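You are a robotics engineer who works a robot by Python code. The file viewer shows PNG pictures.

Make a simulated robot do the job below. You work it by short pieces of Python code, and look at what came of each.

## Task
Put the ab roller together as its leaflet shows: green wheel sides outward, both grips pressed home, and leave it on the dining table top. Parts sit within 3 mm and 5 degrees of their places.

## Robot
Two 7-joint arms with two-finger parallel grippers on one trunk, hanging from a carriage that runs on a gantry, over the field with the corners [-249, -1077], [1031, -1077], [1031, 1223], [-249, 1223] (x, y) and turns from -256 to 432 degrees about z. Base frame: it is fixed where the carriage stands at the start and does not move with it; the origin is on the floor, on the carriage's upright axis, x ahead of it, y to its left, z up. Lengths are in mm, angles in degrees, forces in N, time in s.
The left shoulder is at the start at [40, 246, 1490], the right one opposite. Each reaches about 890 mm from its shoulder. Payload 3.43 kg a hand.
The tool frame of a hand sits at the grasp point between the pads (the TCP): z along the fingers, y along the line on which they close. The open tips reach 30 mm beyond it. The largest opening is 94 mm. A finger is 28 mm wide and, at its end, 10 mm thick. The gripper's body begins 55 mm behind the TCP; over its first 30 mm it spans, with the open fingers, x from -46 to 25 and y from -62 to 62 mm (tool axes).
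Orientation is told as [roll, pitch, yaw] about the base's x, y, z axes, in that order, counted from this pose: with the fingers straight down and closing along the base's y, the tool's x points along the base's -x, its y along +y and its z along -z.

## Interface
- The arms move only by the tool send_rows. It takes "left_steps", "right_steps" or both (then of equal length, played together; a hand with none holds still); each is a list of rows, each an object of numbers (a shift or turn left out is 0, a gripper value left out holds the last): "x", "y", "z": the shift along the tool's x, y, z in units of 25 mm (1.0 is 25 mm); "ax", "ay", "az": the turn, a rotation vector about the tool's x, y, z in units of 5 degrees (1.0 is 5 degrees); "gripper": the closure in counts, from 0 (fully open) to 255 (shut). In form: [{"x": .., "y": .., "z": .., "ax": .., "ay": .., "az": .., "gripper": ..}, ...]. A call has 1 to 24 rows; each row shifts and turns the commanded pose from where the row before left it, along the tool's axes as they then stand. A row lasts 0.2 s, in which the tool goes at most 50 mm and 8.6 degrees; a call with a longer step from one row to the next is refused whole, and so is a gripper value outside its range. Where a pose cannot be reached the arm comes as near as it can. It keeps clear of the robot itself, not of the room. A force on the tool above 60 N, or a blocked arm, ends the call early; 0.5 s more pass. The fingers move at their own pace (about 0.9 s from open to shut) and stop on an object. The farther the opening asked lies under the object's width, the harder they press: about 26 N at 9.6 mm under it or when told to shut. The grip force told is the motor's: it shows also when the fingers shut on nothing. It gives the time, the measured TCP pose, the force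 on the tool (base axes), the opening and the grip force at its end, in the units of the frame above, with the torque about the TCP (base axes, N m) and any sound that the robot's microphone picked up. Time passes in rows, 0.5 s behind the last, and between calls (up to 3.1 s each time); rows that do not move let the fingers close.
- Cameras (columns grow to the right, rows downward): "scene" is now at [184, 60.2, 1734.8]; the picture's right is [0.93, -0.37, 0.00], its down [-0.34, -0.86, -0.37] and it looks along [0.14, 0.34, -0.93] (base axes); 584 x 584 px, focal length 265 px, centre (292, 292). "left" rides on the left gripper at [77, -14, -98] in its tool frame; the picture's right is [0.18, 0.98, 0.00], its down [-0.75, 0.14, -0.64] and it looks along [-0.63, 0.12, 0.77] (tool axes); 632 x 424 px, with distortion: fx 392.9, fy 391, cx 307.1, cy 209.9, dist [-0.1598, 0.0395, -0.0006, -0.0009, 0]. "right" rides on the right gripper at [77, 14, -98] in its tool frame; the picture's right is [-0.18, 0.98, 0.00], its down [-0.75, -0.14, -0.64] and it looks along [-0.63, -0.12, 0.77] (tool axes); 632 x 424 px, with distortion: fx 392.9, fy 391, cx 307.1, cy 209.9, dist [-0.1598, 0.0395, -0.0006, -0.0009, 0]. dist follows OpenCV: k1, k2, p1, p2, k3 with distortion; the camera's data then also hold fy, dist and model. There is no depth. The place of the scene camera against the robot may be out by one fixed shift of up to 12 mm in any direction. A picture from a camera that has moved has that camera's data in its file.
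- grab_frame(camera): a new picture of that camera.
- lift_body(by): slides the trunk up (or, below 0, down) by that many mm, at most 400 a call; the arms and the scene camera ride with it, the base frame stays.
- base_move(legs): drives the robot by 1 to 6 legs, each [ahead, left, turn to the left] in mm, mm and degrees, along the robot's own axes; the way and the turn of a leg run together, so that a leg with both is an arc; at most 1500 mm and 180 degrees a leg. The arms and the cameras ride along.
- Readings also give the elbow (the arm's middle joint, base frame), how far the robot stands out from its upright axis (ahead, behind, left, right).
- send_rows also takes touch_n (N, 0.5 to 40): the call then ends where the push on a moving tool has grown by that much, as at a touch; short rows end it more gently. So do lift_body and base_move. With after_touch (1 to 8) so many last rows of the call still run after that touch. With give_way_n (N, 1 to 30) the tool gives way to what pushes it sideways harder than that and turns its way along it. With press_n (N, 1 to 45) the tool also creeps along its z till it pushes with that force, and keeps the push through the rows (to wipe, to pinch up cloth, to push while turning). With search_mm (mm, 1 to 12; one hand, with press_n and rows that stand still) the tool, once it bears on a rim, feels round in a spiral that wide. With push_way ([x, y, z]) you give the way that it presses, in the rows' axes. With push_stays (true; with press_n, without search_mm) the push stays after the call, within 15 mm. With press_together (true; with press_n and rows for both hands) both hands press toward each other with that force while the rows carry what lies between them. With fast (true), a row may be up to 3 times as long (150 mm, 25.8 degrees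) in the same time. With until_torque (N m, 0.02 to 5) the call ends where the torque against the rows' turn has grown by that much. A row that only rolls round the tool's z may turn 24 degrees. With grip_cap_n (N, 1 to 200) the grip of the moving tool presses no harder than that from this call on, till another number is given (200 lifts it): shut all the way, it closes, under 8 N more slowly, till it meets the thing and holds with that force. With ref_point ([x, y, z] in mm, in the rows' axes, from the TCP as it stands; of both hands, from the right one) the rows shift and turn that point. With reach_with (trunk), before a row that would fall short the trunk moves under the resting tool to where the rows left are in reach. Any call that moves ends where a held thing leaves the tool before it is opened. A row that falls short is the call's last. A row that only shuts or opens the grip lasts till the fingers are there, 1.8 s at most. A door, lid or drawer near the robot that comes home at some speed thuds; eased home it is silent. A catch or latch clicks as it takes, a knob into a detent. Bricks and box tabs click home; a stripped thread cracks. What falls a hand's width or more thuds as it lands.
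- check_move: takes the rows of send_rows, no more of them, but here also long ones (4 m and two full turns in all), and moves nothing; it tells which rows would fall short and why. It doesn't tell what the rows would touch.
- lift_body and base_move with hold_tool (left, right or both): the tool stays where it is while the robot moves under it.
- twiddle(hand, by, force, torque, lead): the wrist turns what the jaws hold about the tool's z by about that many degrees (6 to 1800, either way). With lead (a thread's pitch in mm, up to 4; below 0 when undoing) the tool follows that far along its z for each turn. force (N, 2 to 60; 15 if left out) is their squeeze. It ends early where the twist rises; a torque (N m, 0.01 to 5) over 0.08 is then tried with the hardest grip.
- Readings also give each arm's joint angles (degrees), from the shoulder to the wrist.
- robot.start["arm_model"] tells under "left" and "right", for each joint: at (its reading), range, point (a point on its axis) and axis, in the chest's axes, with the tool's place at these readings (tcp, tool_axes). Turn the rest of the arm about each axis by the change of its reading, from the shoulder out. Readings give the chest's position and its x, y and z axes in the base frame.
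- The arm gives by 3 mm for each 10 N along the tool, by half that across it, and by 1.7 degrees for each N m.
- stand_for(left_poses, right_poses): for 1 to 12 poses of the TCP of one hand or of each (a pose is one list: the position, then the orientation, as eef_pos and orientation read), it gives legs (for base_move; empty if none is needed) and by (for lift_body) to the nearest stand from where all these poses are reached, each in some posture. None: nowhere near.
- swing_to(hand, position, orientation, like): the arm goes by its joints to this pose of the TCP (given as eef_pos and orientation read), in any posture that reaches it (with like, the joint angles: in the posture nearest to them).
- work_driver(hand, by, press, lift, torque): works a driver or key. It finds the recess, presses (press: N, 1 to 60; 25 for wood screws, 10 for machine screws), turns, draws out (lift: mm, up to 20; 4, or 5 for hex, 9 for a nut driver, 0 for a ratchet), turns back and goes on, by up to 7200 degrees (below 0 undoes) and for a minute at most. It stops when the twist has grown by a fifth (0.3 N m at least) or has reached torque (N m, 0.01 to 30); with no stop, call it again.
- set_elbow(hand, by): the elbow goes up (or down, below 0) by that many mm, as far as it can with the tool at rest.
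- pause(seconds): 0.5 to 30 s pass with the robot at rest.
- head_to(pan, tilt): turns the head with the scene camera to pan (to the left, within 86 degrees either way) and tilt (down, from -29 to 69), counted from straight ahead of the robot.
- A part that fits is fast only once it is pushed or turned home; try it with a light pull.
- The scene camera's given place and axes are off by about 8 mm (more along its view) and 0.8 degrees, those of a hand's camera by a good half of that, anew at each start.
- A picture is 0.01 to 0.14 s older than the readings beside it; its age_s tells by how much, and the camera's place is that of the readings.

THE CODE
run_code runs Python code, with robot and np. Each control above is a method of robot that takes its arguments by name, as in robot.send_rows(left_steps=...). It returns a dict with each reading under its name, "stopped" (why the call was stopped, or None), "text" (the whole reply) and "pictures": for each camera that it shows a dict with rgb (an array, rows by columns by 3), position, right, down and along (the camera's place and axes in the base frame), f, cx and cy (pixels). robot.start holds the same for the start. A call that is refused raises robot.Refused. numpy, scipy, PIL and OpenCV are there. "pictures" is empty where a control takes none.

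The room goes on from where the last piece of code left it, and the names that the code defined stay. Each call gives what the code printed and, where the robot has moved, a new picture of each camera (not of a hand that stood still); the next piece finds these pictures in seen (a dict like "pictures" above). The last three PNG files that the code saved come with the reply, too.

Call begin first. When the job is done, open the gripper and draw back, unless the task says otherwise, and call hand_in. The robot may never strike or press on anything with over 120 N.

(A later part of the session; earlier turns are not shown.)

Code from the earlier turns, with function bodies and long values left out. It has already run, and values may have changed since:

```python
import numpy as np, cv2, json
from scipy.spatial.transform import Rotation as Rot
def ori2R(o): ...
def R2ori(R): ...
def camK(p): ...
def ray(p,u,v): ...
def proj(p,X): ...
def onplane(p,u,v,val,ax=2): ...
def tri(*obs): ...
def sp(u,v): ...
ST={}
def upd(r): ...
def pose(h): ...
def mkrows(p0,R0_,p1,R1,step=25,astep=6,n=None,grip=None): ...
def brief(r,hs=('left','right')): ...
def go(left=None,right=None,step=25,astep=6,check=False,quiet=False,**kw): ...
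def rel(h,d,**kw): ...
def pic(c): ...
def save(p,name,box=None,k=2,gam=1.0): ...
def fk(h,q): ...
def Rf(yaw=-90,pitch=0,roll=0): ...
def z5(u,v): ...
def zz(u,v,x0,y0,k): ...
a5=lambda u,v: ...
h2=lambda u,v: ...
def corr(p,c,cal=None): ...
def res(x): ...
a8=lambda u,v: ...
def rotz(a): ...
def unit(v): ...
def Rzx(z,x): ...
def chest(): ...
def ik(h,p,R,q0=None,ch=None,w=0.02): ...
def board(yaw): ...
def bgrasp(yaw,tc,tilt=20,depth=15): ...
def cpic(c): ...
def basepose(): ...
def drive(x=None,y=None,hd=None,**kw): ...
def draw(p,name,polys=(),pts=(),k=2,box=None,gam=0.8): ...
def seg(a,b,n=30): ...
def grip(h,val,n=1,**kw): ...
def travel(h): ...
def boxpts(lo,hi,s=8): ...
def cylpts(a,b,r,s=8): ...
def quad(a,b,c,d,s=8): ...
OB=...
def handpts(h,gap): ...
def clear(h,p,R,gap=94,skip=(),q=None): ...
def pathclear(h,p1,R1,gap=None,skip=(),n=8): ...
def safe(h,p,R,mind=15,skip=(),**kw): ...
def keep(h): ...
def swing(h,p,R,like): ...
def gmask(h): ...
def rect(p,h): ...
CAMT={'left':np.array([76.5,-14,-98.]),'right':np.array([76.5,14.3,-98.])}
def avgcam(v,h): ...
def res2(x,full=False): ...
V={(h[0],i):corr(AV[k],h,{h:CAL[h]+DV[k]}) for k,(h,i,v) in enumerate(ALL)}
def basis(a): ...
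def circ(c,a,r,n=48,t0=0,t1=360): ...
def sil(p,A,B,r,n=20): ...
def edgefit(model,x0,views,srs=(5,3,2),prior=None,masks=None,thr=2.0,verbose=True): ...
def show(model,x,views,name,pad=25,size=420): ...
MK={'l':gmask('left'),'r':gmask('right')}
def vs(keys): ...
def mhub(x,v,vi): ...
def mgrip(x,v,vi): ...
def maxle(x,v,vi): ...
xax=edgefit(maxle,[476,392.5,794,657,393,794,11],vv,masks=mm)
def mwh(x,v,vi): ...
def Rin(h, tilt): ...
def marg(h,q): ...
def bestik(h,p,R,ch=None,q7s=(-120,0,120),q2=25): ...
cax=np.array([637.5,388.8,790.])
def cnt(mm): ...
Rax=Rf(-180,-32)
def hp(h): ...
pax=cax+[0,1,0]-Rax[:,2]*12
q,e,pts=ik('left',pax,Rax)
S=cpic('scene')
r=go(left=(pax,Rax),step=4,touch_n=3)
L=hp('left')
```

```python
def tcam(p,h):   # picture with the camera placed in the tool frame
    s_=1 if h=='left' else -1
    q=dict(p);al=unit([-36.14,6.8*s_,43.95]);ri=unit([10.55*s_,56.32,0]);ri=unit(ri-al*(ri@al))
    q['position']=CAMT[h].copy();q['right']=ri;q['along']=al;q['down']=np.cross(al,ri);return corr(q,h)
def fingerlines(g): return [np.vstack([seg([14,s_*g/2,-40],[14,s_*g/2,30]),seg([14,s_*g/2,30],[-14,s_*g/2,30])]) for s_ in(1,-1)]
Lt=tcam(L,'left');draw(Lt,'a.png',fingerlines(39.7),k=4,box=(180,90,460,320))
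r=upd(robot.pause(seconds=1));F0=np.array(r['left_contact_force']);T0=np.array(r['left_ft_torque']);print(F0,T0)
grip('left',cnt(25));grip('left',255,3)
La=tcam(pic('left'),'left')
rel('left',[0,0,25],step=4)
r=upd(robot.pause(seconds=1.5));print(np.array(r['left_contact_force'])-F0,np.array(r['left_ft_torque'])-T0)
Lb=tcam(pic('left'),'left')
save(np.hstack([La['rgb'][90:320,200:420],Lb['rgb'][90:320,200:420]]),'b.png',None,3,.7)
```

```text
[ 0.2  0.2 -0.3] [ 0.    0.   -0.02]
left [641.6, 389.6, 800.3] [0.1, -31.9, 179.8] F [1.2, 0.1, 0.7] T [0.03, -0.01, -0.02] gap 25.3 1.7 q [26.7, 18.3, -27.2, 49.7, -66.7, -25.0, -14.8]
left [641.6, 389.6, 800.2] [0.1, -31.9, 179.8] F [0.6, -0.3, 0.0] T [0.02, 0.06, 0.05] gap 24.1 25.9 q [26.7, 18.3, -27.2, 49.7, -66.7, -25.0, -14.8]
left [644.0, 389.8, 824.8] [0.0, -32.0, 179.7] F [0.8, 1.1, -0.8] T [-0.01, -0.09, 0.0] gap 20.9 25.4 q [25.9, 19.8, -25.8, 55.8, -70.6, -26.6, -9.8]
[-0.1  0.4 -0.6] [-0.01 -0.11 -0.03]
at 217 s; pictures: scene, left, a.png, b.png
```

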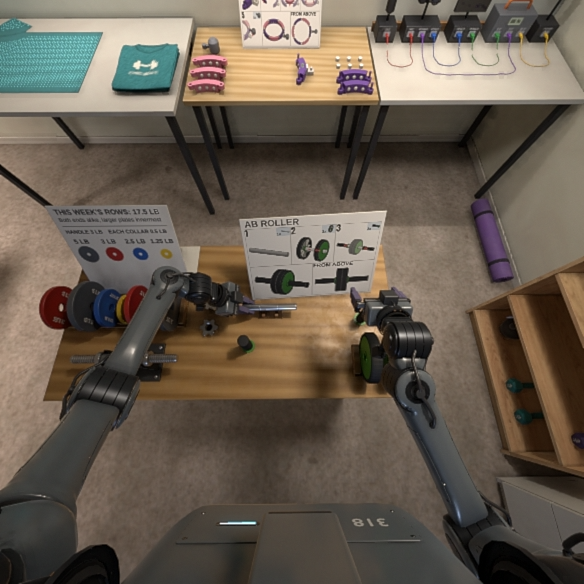

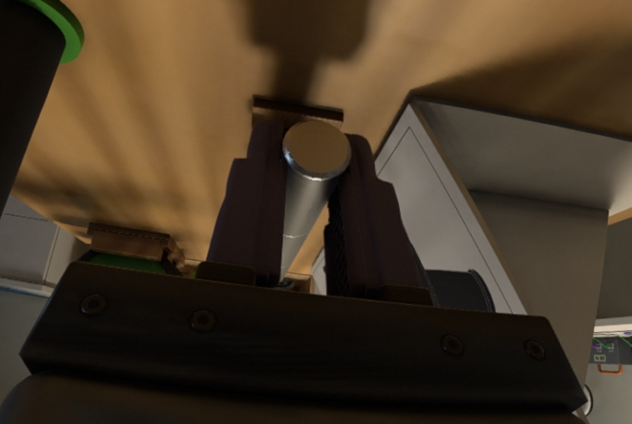

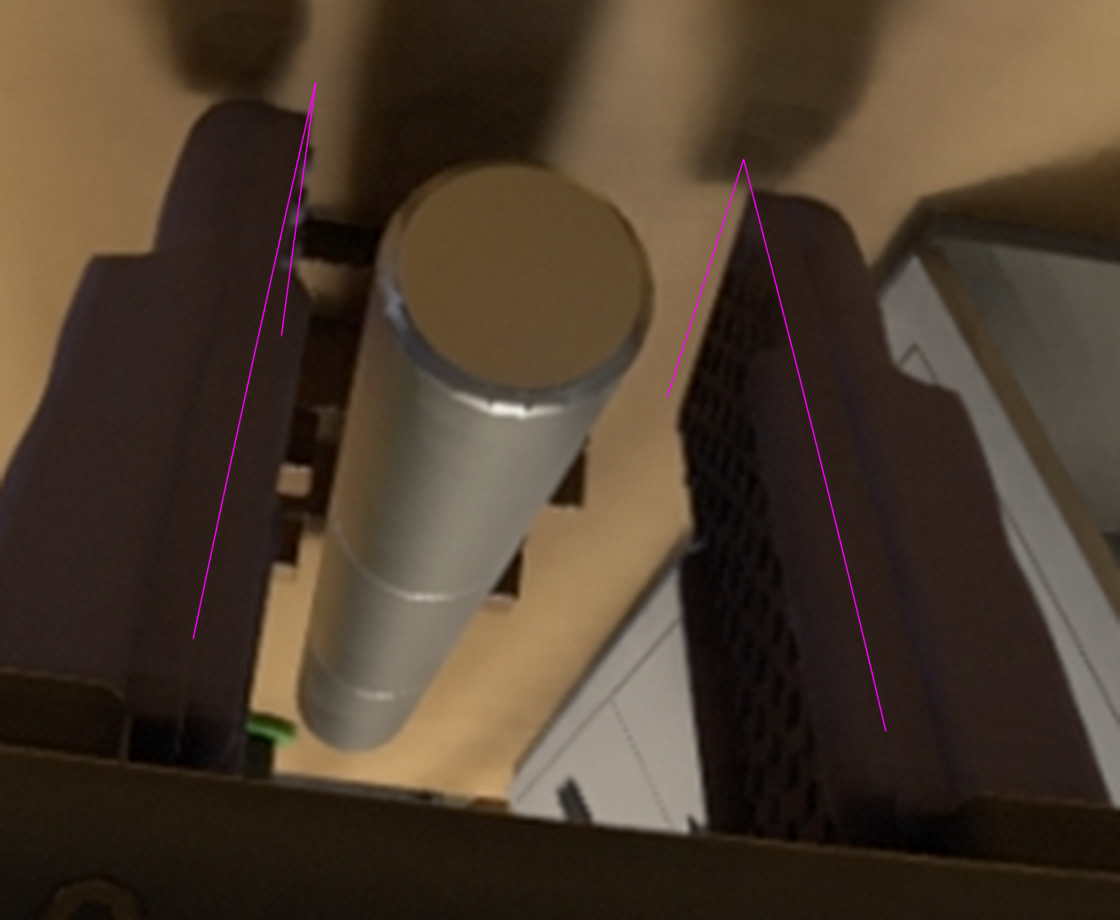

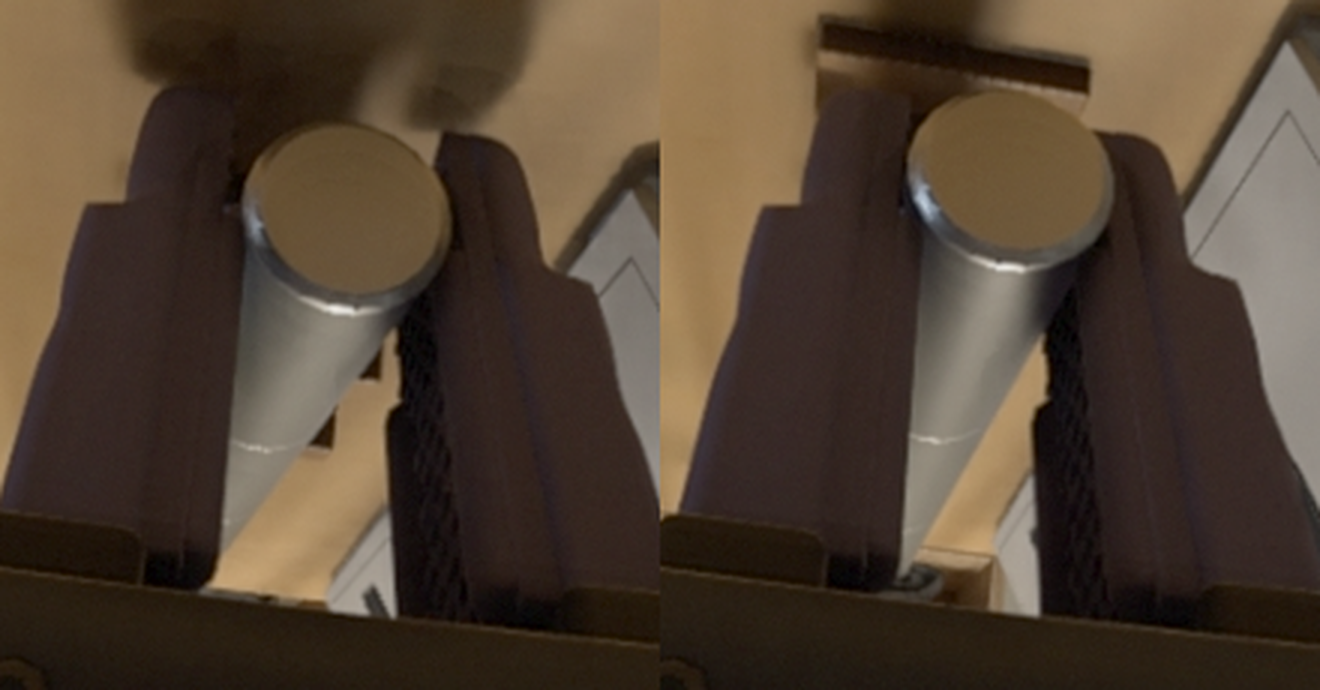

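```python
def maxT(x,v,vi):  # near end centre x[:3], direction by angles
    B=x[:3];a=np.array([-np.cos(np.radians(x[3])),np.radians(x[4]),np.sin(np.radians(x[3]))]);a=unit(a)
    aa,e1,e2=basis(a);d=np.array(v['position'])-B;ph=np.degrees(np.arctan2(d@e2,d@e1))
    return [circ(B,a,9.6,40,ph-100,ph+100),circ(B+a*1.3,a,11,40,ph+80,ph+280),circ(B+a*60,a,11,14,ph-35,ph+35)]+sil(v,B+a*5,B+a*150,11,40)
Rax_=pose('left')[1];B0=Rax_.T@(np.array([656.5,389.8,790])-pax);print(B0)
xo=edgefit(maxT,[*B0,32,0],[Lt],srs=(8,4,2),prior=[4,4,4,4,2])
xa=edgefit(maxT,xo,[La],srs=(6,3,2),prior=[3,3,3,4,2])
xb=edgefit(maxT,xa+[1,0,3,0,0],[Lb],srs=(8,4,2),prior=[3,3,3,4,2])
robot.pause(seconds=4)
Lc=tcam(pic('left'),'left');xc=edgefit(maxT,xb,[Lc],srs=(4,2),prior=[3,3,3,4,2])
draw(Lc,'a.png',maxT(xc,Lc,0),k=5,box=(220,90,400,310),gam=.6)
S=cpic('scene');save(S,'b.png',(190,270,320,350),9,.8)
```

```text
[16.11 -0.06  1.93]
fit [14.37 -1.61  0.68 33.18  0.37] n [137] med px 0.24
fit [17.56 -0.99 -3.31 34.27 -0.14] n [105] med px 0.25
fit [20.38 -1.14 -1.03 27.6  -0.63] n [107] med px 0.38
fit [20.09 -1.1  -0.54 28.04 -0.38] n [98] med px 0.28
at 221 s; pictures: scene, a.png, b.png
```

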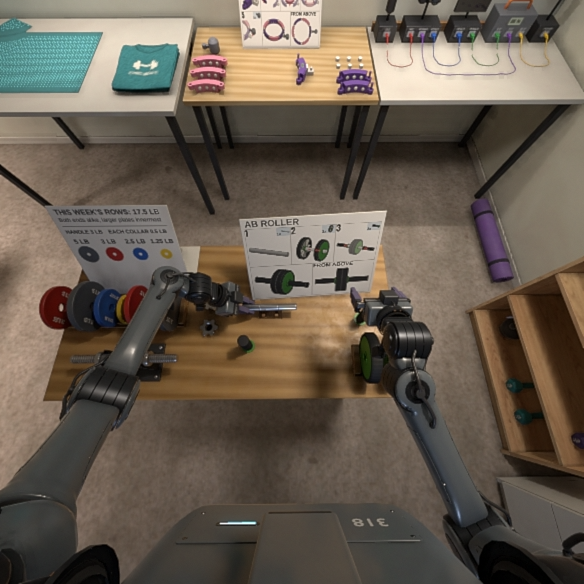

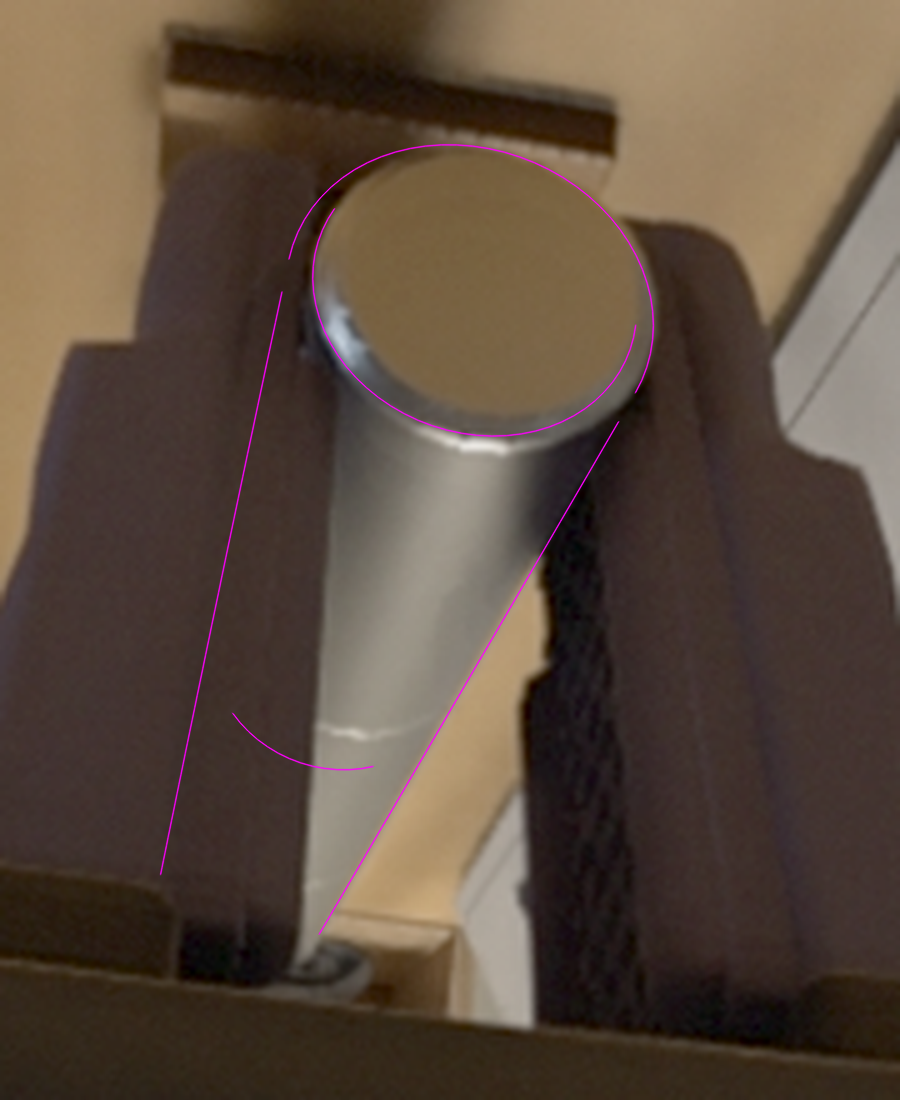

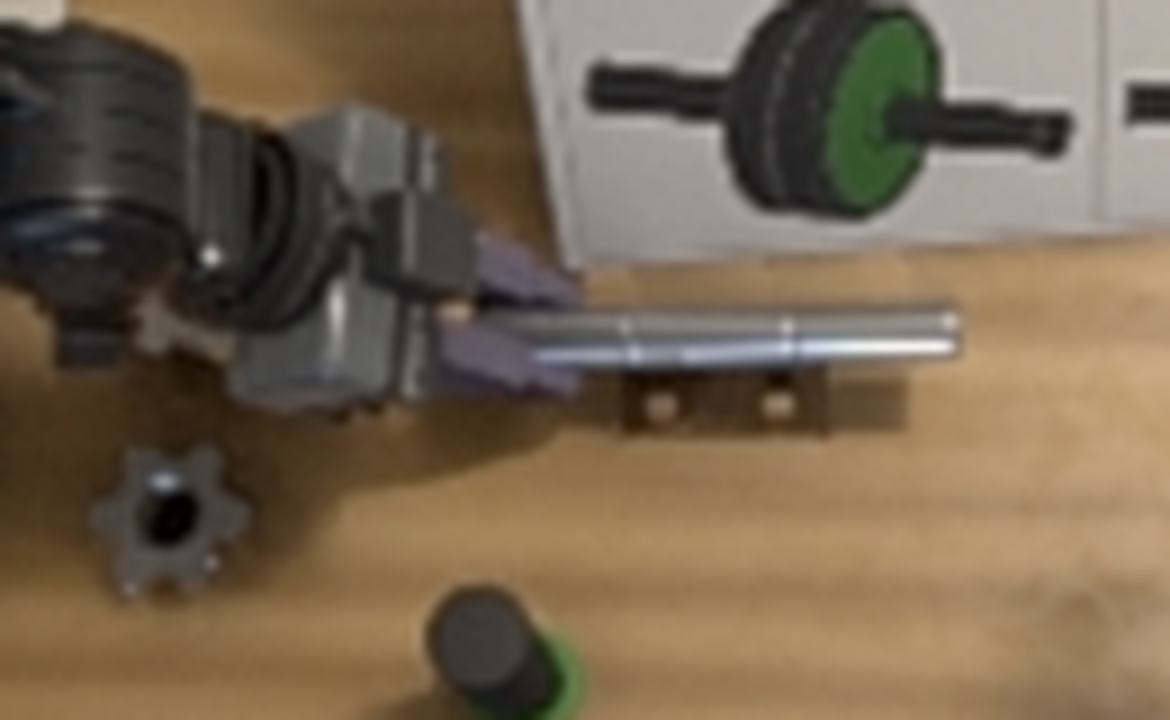

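```python
del OB['axle']
p,R=pose('left')
r=safe('left',[600,410,925],R,mind=12,step=12)
drive(430,940)
r=safe('left',[535,560,880],Rax,mind=15,step=15)
r=safe('right',[380,660,990],Rf(-90,-45),mind=15)
print(ST['left_elbow'],ST['right_elbow'],ST['chest position'])
```

```text
clear {('table', 'fing'): 43, ('leaflet', 'fing'): 43, ('leaflet', 'body'): 54, ('collars', 'cam'): 59, ('g2', 'body'): 42, ('cradle', 'fing'): 27, ('g2', 'fing'): 57}
every row is in reach
left [602.1, 408.4, 925.1] [-0.1, -32.0, 179.7] F [-0.2, 0.1, -0.5] T [0.0, -0.11, -0.01] gap 20.8 25.2 q [27.9, 27.6, -35.5, 82.7, -77.4, -23.3, 19.2]
base (array([431.1, 941.8]), np.float64(-90.1432391503683)) [540.3, 485.3, 924.4] [223.4, 507.2, 1029.6]
clear {('g2', 'cam'): 39, ('g2', 'body'): 57}
every row is in reach
left [535.4, 559.0, 879.8] [0.0, -32.0, 179.7] F [0.8, 0.7, -1.7] T [0.0, -0.1, 0.04] gap 20.8 25.5 q [19.4, 34.4, -43.7, 92.6, -64.9, -22.2, 19.5]
clear {('wA', 'fing'): 60}
every row is in reach
right [382.3, 661.0, 990.0] [0.1, -44.8, -90.0] F [-0.3, 0.1, -0.4] T [0.02, 0.0, -0.02] gap 93.7 0.1 q [-29.3, 2.6, -55.6, 125.7, 69.6, -33.2, -31.9]
[846.4, 781.5, 1138.5] [198.0, 1052.4, 1103.4] [431.0, 941.9, 1405.5]
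at 229 s; pictures: scene, right, left
```

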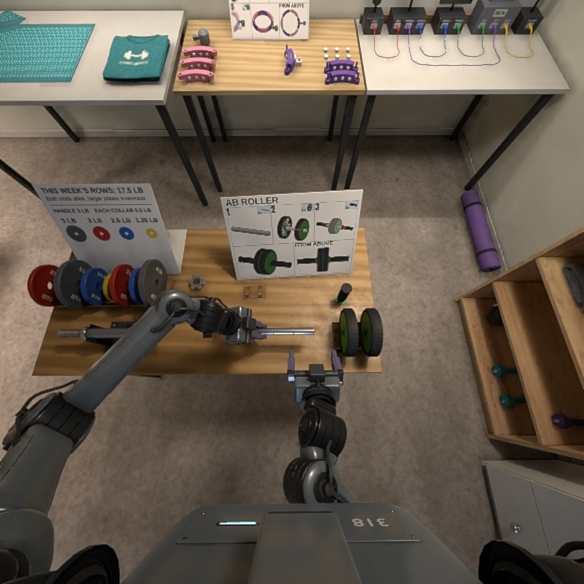

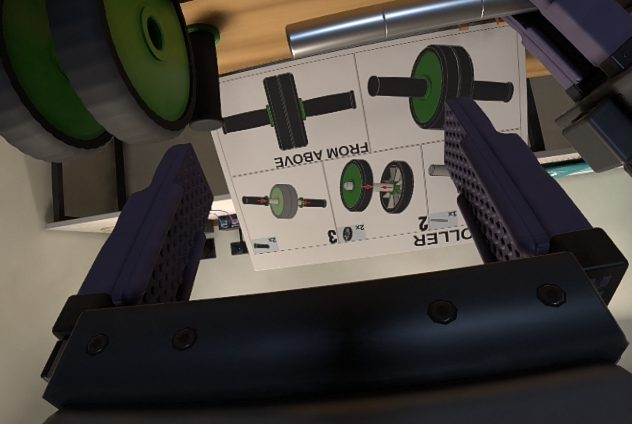

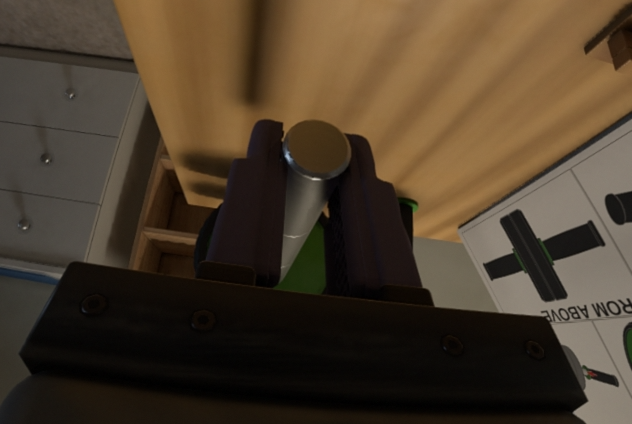

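```python
A1=hp('right')
r=safe('right',[410,655,900],Rf(-90,-45),mind=15);A2=hp('right')
r=safe('right',[400,640,930],Rf(-90,-30),mind=15);A3=hp('right')
def axle_pred(xT):
    p,R=pose('left');a=unit([-np.cos(np.radians(xT[3])),np.radians(xT[4]),np.sin(np.radians(xT[3]))]);B=p+R@xT[:3];return B+R@a*180,B
def maxW(x,v,vi,L_=135):  # tip centre, slopes (deg) towards +x
    A=x[:3];a=unit([1,np.radians(x[3]),np.radians(x[4])]);aa,e1,e2=basis(a);d=np.array(v['position'])-A;ph=np.degrees(np.arctan2(d@e2,d@e1))
    o=sil(v,A+a*4,A+a*L_,11,40)+[circ(A,a,10,16,*((ph-60,ph+60) if d@a>0 else (ph+120,ph+240)))]
    for s_ in (60,120):
        if s_<L_: o.append(circ(A+a*s_,a,11,8,ph-40,ph+40))
    return o
A_,B_=axle_pred(xc);print(A_,B_)
x0=[*A_,np.degrees((B_-A_)[1]/180),np.degrees((B_-A_)[2]/180)]
draw(A2,'a.png',maxW(np.array(x0),A2,0));draw(A3,'b.png',maxW(np.array(x0),A3,0))
```

```text
every row is in reach
right [407.8, 656.2, 899.1] [-0.1, -45.4, -90.1] F [1.0, -0.2, -0.1] T [0.0, -0.01, 0.01] gap 93.7 0.0 q [-25.7, 3.3, -53.2, 106.9, 58.3, -28.6, -11.8]
every row is in reach
right [399.8, 639.1, 929.7] [0.3, -29.6, -89.9] F [-0.9, -0.5, -0.1] T [0.0, 0.01, 0.01] gap 93.7 0.1 q [-22.7, -6.7, -47.2, 113.7, 72.1, -48.8, -37.2]
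[373.07 562.04 882.13] [552.63 559.91 869.71]
at 231 s; pictures: scene, right, a.png, b.png
```

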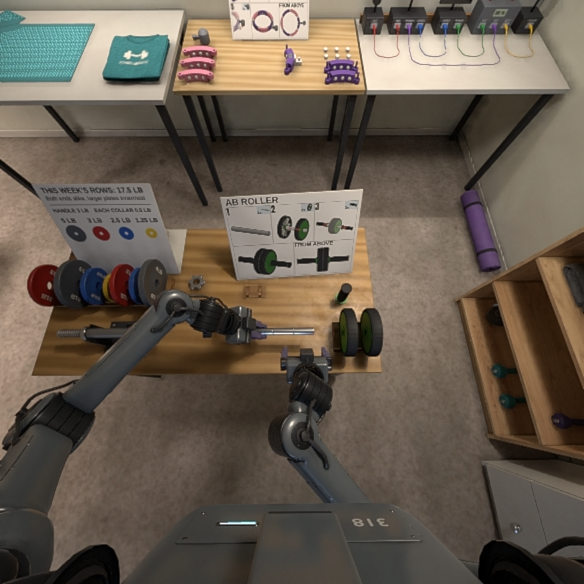

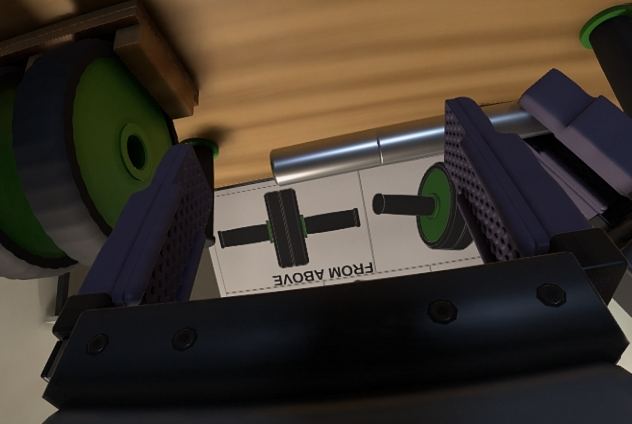

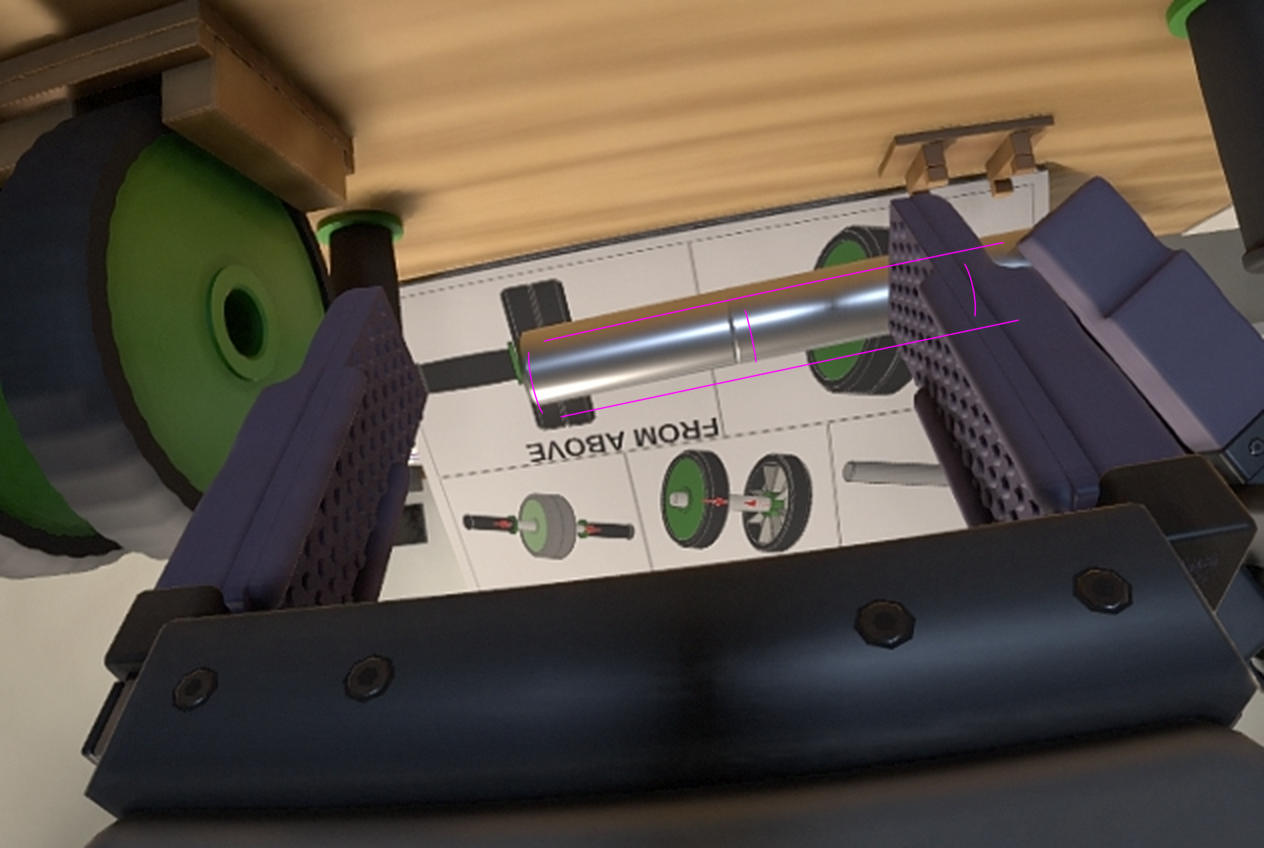

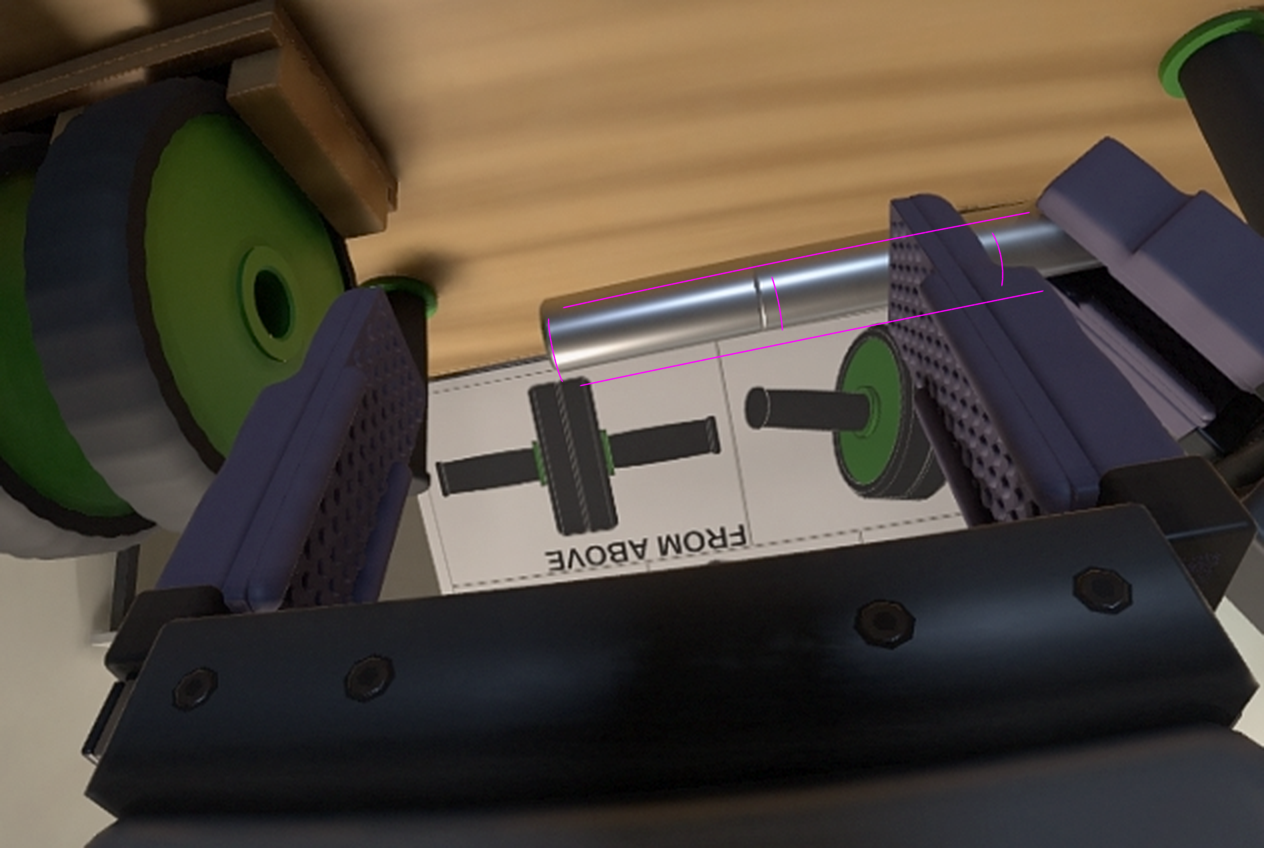

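```python
xw=edgefit(maxW,[371,562,877,-0.5,-4],[A1,A2,A3],masks=[MK['r']]*3,srs=(8,4,2));show(maxW,xw,[A1,A2,A3],'a.png')
pL,RL=pose('left')
aW=unit([1,np.radians(xw[3]),np.radians(xw[4])])
AXtip=RL.T@(xw[:3]-pL);AXdir=RL.T@aW;print('in left tool: tip',AXtip,'dir',AXdir,'end',AXtip+AXdir*180)
def align(a,b):
    a=unit(a);b=unit(b);v=np.cross(a,b);s_=np.linalg.norm(v)
    return np.eye(3) if s_<1e-9 else Rot.from_rotvec(v/s_*np.arctan2(s_,a@b)).as_matrix()
RL2=align(aW,[1,0,0])@RL;print(R2ori(RL2))
```

```text
fit [369.99 559.94 877.28   0.62  -2.95] n [38, 66, 59] med px 0.5
in left tool: tip [-138.8    -0.17   89.82] dir [ 0.87 -0.02 -0.49] end [18.53 -3.07  2.43]
[ -0.04 -29.05 179.09]
at 231 s; pictures: a.png
```

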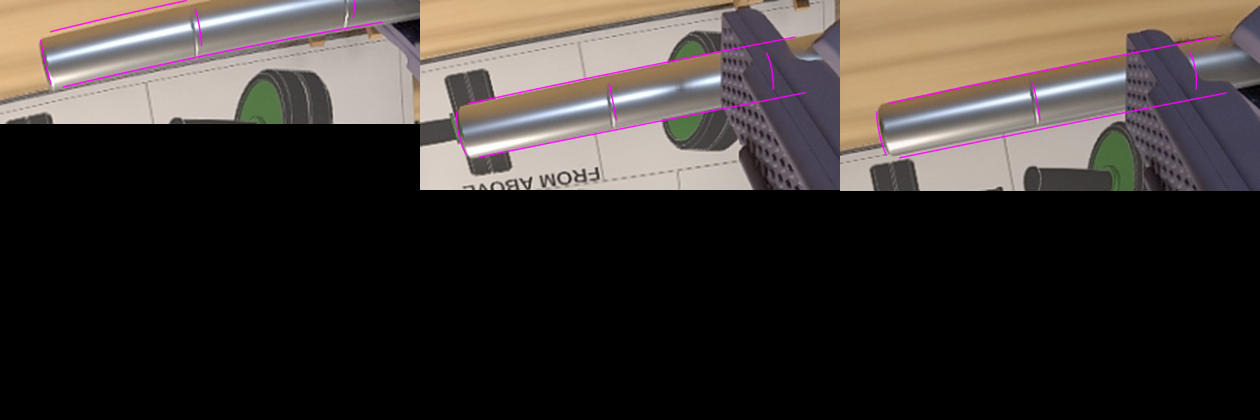

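```python
r=safe('left',[575,580,885],RL2,mind=15,step=15)
Rw=Rf(-90,-45)
Hs=[]
for p in ([385,650,895],[345,650,930]):
    r=safe('right',p,Rw,mind=6)
    Hs.append(hp('right'))
def mhub2(x,v,vi):
    return [circ(x[:3],[1,0,0],11.4),circ(x[:3],[1,0,0],18.5),circ(x[:3]+[-1.5,0,0],[1,0,0],x[3],90)]
xh=edgefit(mhub2,[278.8,555.6,847.1,62],[A1,A2,A3]+Hs,masks=[MK['r']]*5,srs=(6,3,2));show(mhub2,xh,[A1,A2,A3]+Hs,'a.png')
```

```text
clear {('g2', 'body'): 51, ('g2', 'cam'): 44, ('g2', 'fing'): 49}
every row is in reach
left [573.0, 580.3, 884.3] [0.1, -28.9, 179.1] F [-0.7, -0.8, -1.4] T [0.01, -0.08, -0.04] gap 20.8 25.2 q [16.7, 40.3, -42.4, 98.6, -66.3, -22.7, 21.2]
clear {('wA', 'fing'): 49}
every row is in reach
right [387.7, 649.4, 896.1] [-0.1, -45.1, -90.3] F [-0.3, 0.5, -0.8] T [-0.02, 0.01, 0.01] gap 93.7 0.0 q [-27.1, 4.8, -49.7, 109.2, 55.0, -29.7, -11.3]
clear {('wA', 'fing'): 25}
every row is in reach
right [344.0, 649.4, 930.6] [-0.1, -45.0, -89.8] F [-0.7, 0.7, 1.4] T [-0.02, -0.01, 0.01] gap 93.7 0.0 q [-29.8, 10.5, -47.2, 119.8, 54.9, -34.7, -14.2]
fit [276.92 554.13 846.61  60.75] n [119, 112, 59, 72, 108] med px 0.53
at 234 s; pictures: scene, right, left, a.png
```

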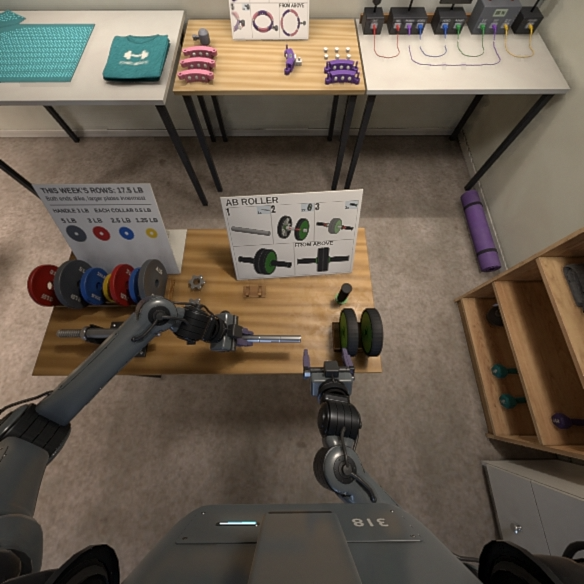

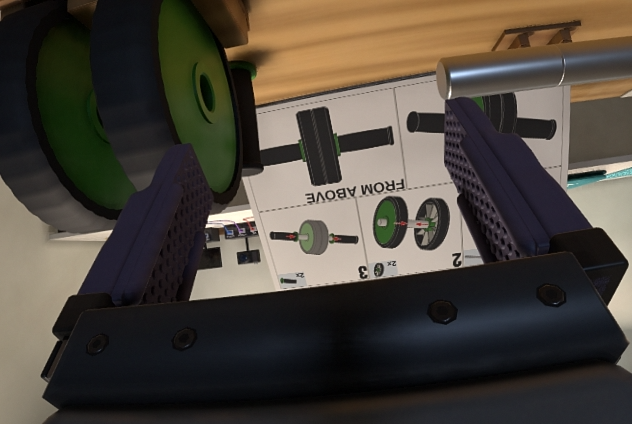

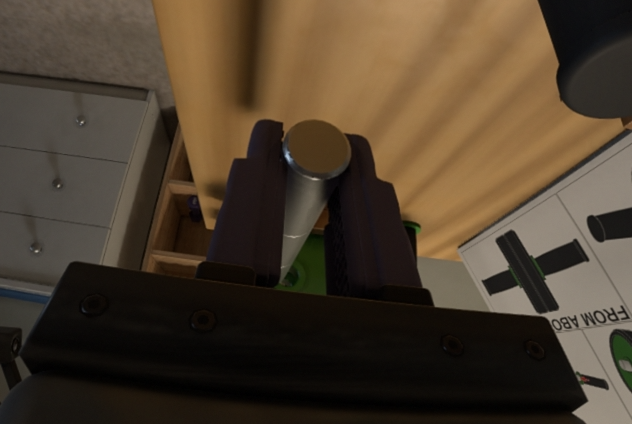

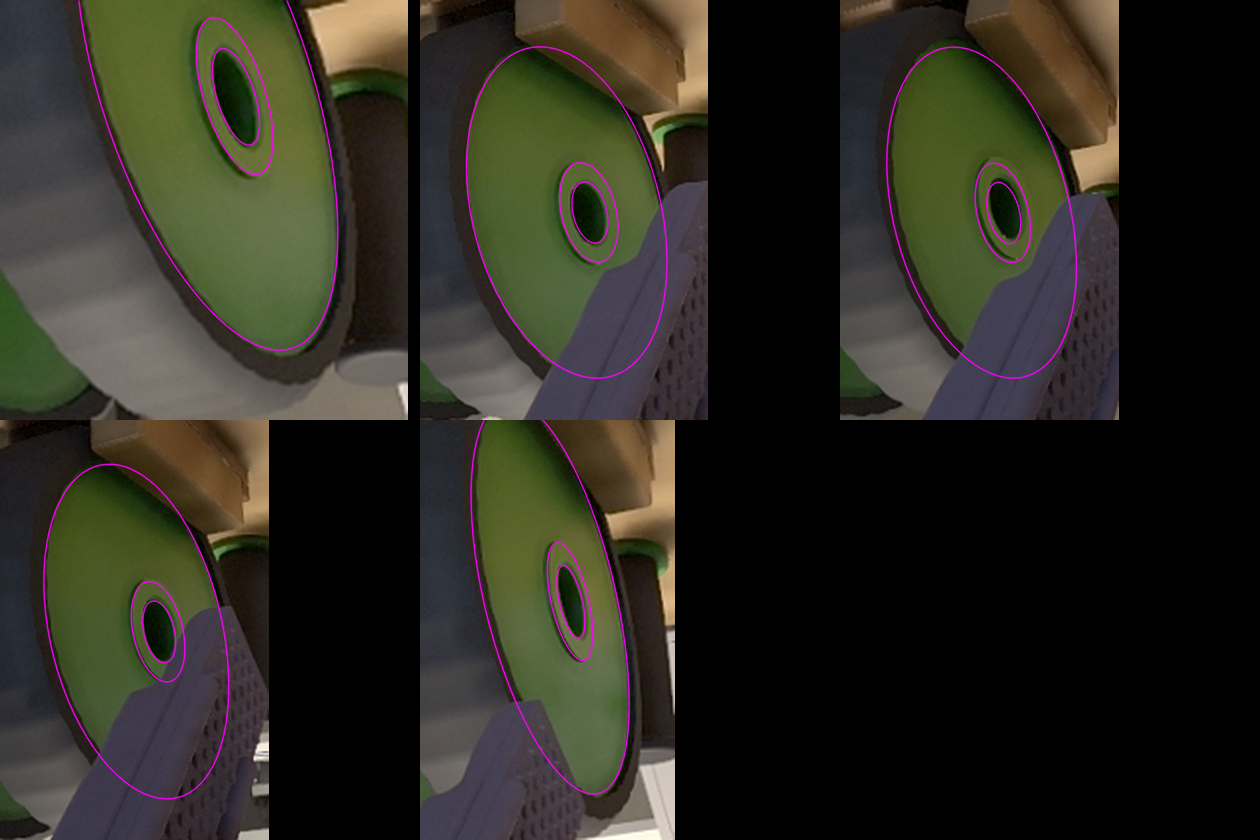

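```python
cA=np.array([262.3,554.4,846.8])
grip('right',cnt(52))
r=safe('right',np.array([340,554.4,846.8])-Rw[:,2]*125,Rw,mind=10)
r=safe('right',cA-Rw[:,2]*125,Rw,mind=10)
r=safe('right',cA-Rw[:,2]*105,Rw,mind=0)
G=hp('right')
def wheelc(c,a=(1,0,0),r=70): a=unit(a);return [circ(c+a*15,a,r,90),circ(c-a*15,a,r,90)]
draw(G,'a.png',wheelc(cA))
```

```text
right [343.9, 649.5, 930.5] [-0.2, -45.0, -89.8] F [0.5, -0.8, 0.1] T [-0.02, 0.01, -0.02] gap 52.0 0.0 q [-29.8, 10.5, -47.3, 119.8, 55.0, -34.6, -14.2]
clear {('wA', 'fing'): 33}
every row is in reach
right [339.6, 643.0, 933.5] [-0.1, -44.9, -89.7] F [0.9, 0.9, -0.6] T [0.04, 0.0, -0.02] gap 52.0 0.1 q [-29.1, 10.6, -46.6, 120.5, 54.7, -35.9, -14.7]
clear {('wA', 'fing'): 21, ('wB', 'fing'): 28}
every row is in reach
right [261.7, 642.5, 935.5] [0.0, -44.9, -89.8] F [-0.2, 0.4, -0.1] T [-0.07, 0.01, 0.02] gap 52.0 0.0 q [-32.8, 23.7, -38.3, 126.3, 44.4, -40.0, -1.0]
clear {('wA', 'fing'): 11, ('wB', 'fing'): 17}
every row is in reach
right [263.3, 628.2, 920.9] [0.0, -45.0, -90.4] F [0.4, -1.0, 0.1] T [0.02, 0.02, 0.0] gap 52.0 0.2 q [-30.4, 22.6, -37.7, 122.6, 42.3, -39.9, 1.5]
at 238 s; pictures: scene, right, a.png
```

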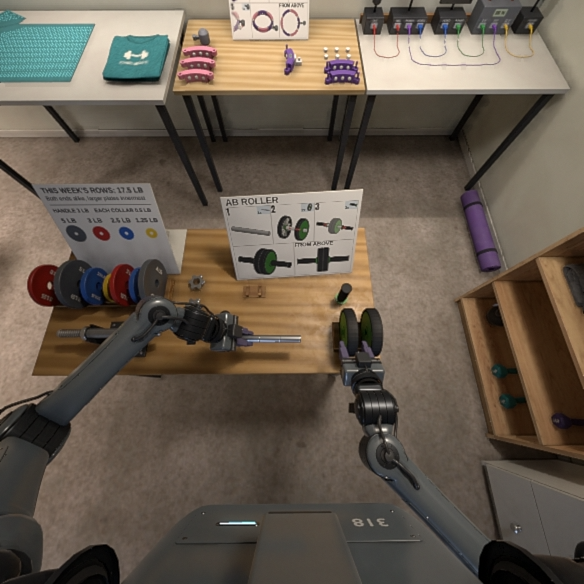

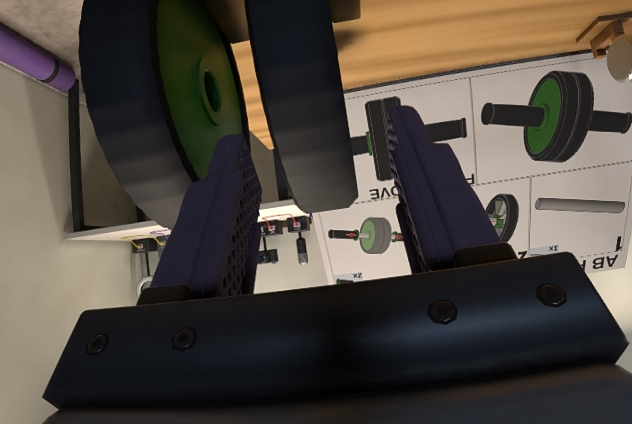

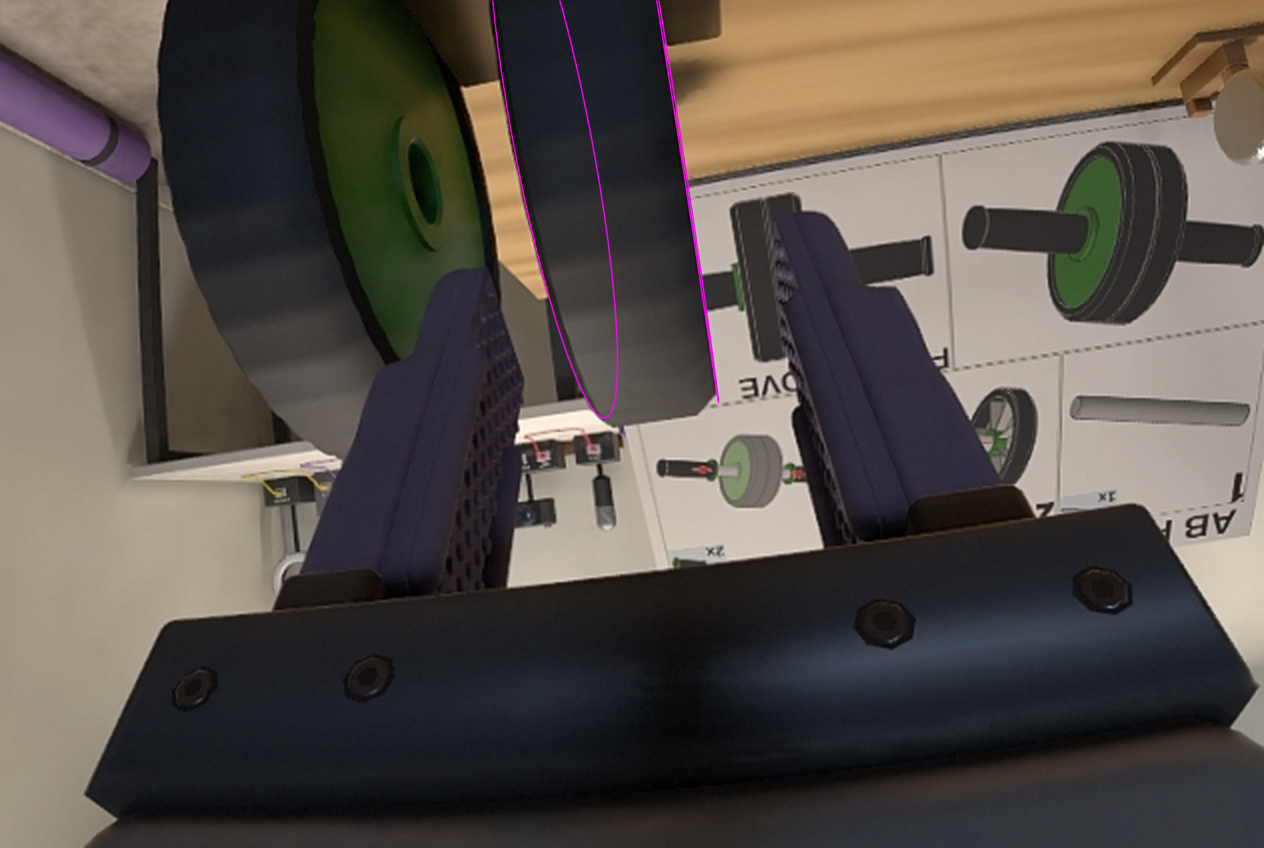

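```python
r=go(right=(cA-Rw[:,2]*58,Rw),step=6,touch_n=2.5)
G1=hp('right')
r=upd(robot.pause(seconds=1));FR0=np.array(r['right_contact_force']);TR0=np.array(r['right_ft_torque'])
grip('right',cnt(37));grip('right',255,3)
r=upd(robot.pause(seconds=1));print(np.array(r['right_contact_force'])-FR0,np.array(r['right_ft_torque'])-TR0,r['right_finger_gap'])
G2=hp('right')
xhB=edgefit(mhub2,[207,555,847,61],[G,G1,G2],masks=[MK['r']]*3,srs=(6,3,2),prior=[2,3,3,1]);show(mhub2,xhB,[G,G1,G2],'a.png')
draw(G2,'b.png',wheelc(cA))
```

```text
right [259.8, 595.0, 889.8] [-0.1, -44.9, -89.7] F [-0.5, -0.2, -1.3] T [0.0, 0.0, 0.0] gap 52.0 0.1 q [-25.2, 21.7, -35.4, 114.6, 34.7, -39.4, 8.3]
right [261.5, 594.9, 888.9] [0.1, -44.9, -89.8] F [0.2, 0.4, -0.1] T [-0.01, 0.02, -0.01] gap 36.8 0.1 q [-25.3, 21.8, -35.4, 114.6, 34.7, -39.4, 8.4]
right [261.4, 595.0, 888.9] [0.0, -45.0, -89.8] F [0.0, 0.0, 0.8] T [-0.02, 0.01, -0.01] gap 32.5 26.0 q [-25.3, 21.8, -35.4, 114.6, 34.8, -39.4, 8.3]
[-0.1 -1.3  1.4] [-0.01  0.02  0.06] 32.5
fit [209.52 561.02 848.61  57.39] n [106, 85, 63] med px 0.46
at 244 s; pictures: scene, right, a.png, b.png
```

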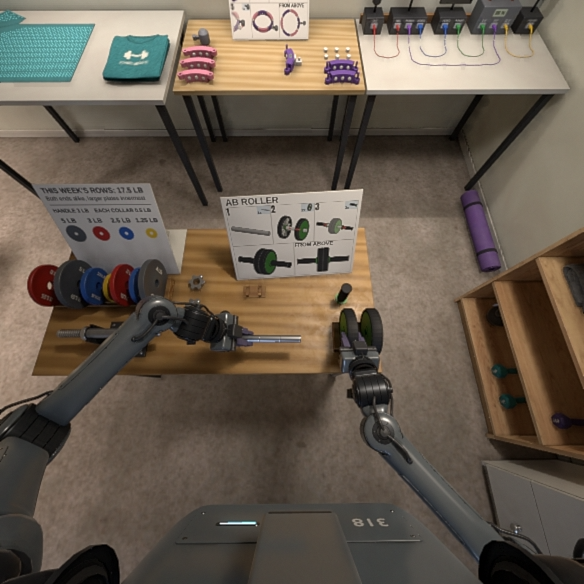

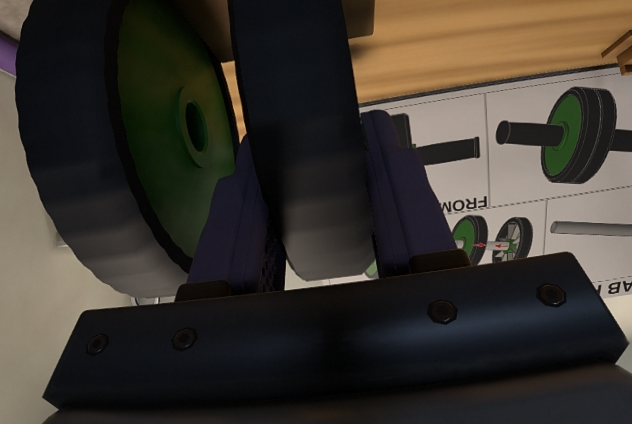

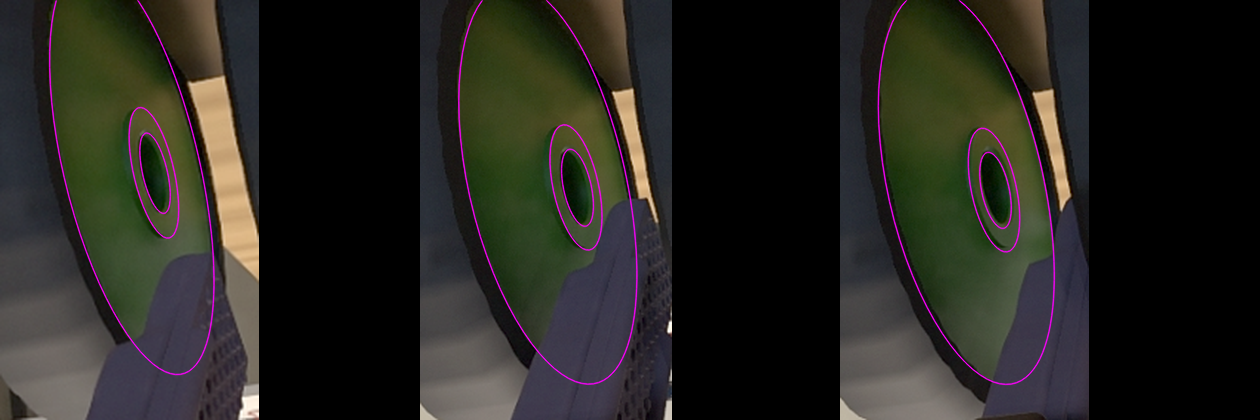

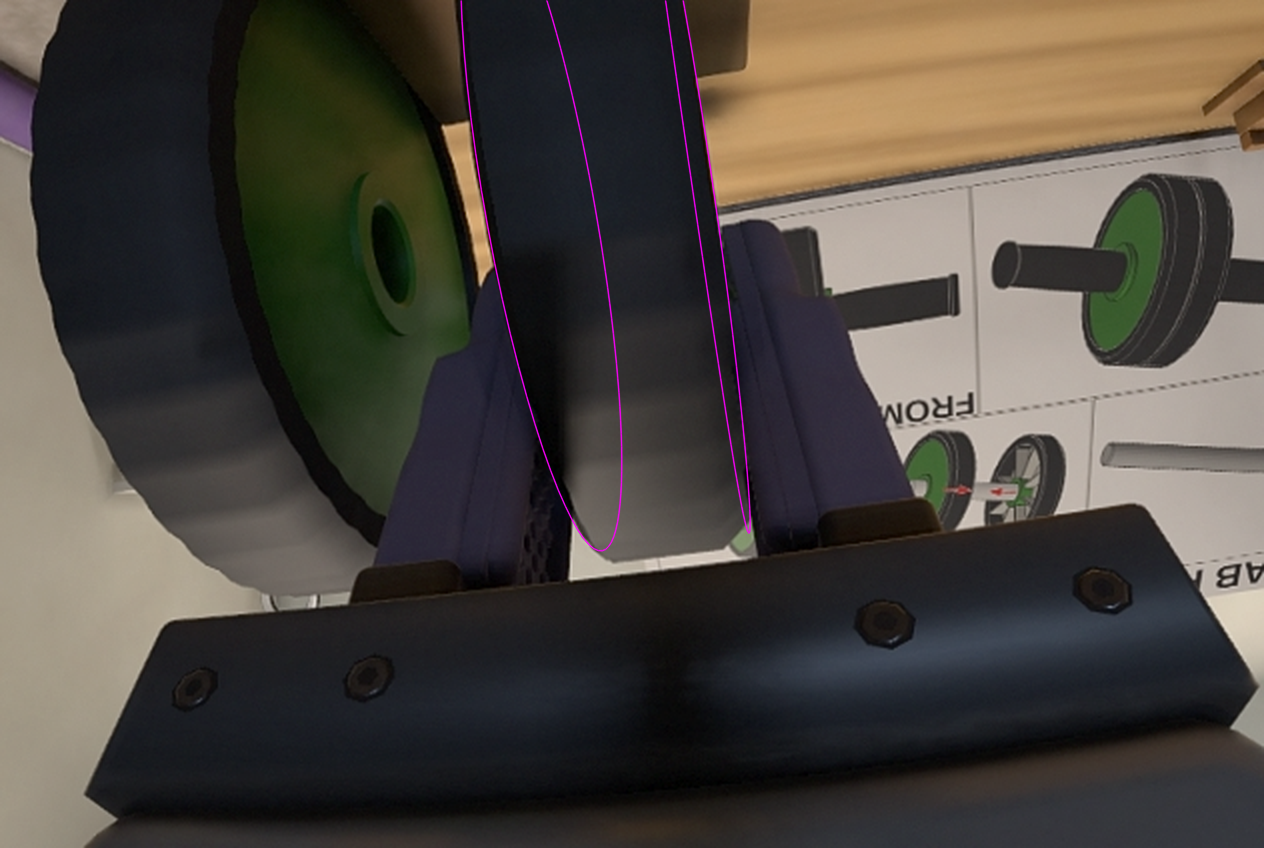

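```python
pR,RR=pose('right');WC=RR.T@(cA-pR);WAX=RR.T@np.array([1.,0,0]);print('wheel centre in tool',WC,WAX)
rel('right',[0,0,10],step=2.5,touch_n=7)
rel('right',[0,0,40],step=6)
r=upd(robot.pause(seconds=1.5));print(np.array(r['right_contact_force'])-FR0,np.array(r['right_ft_torque'])-TR0,r['right_finger_gap'])
G3=hp('right');del OB['wA']
pR,RR=pose('right')
draw(G3,'a.png',wheelc(pR+RR@WC,RR@WAX))
```

```text
wheel centre in tool [ 1.13  0.76 58.41] [-0.  1.  0.]
right [263.4, 596.1, 898.0] [0.0, -45.3, -89.7] F [0.4, -0.7, -1.3] T [0.05, 0.01, 0.01] gap 32.5 25.5 q [-25.6, 21.8, -35.6, 116.2, 35.8, -40.1, 7.0]
right [261.1, 595.6, 939.0] [0.0, -45.3, -89.7] F [0.3, 0.0, -1.5] T [0.05, 0.0, -0.06] gap 32.5 25.8 q [-25.7, 22.5, -36.3, 123.2, 40.5, -45.3, 1.6]
[-0.1 -0.7 -0.9] [0.06 0.   0.01] 32.5
at 249 s; pictures: scene, right, a.png
```

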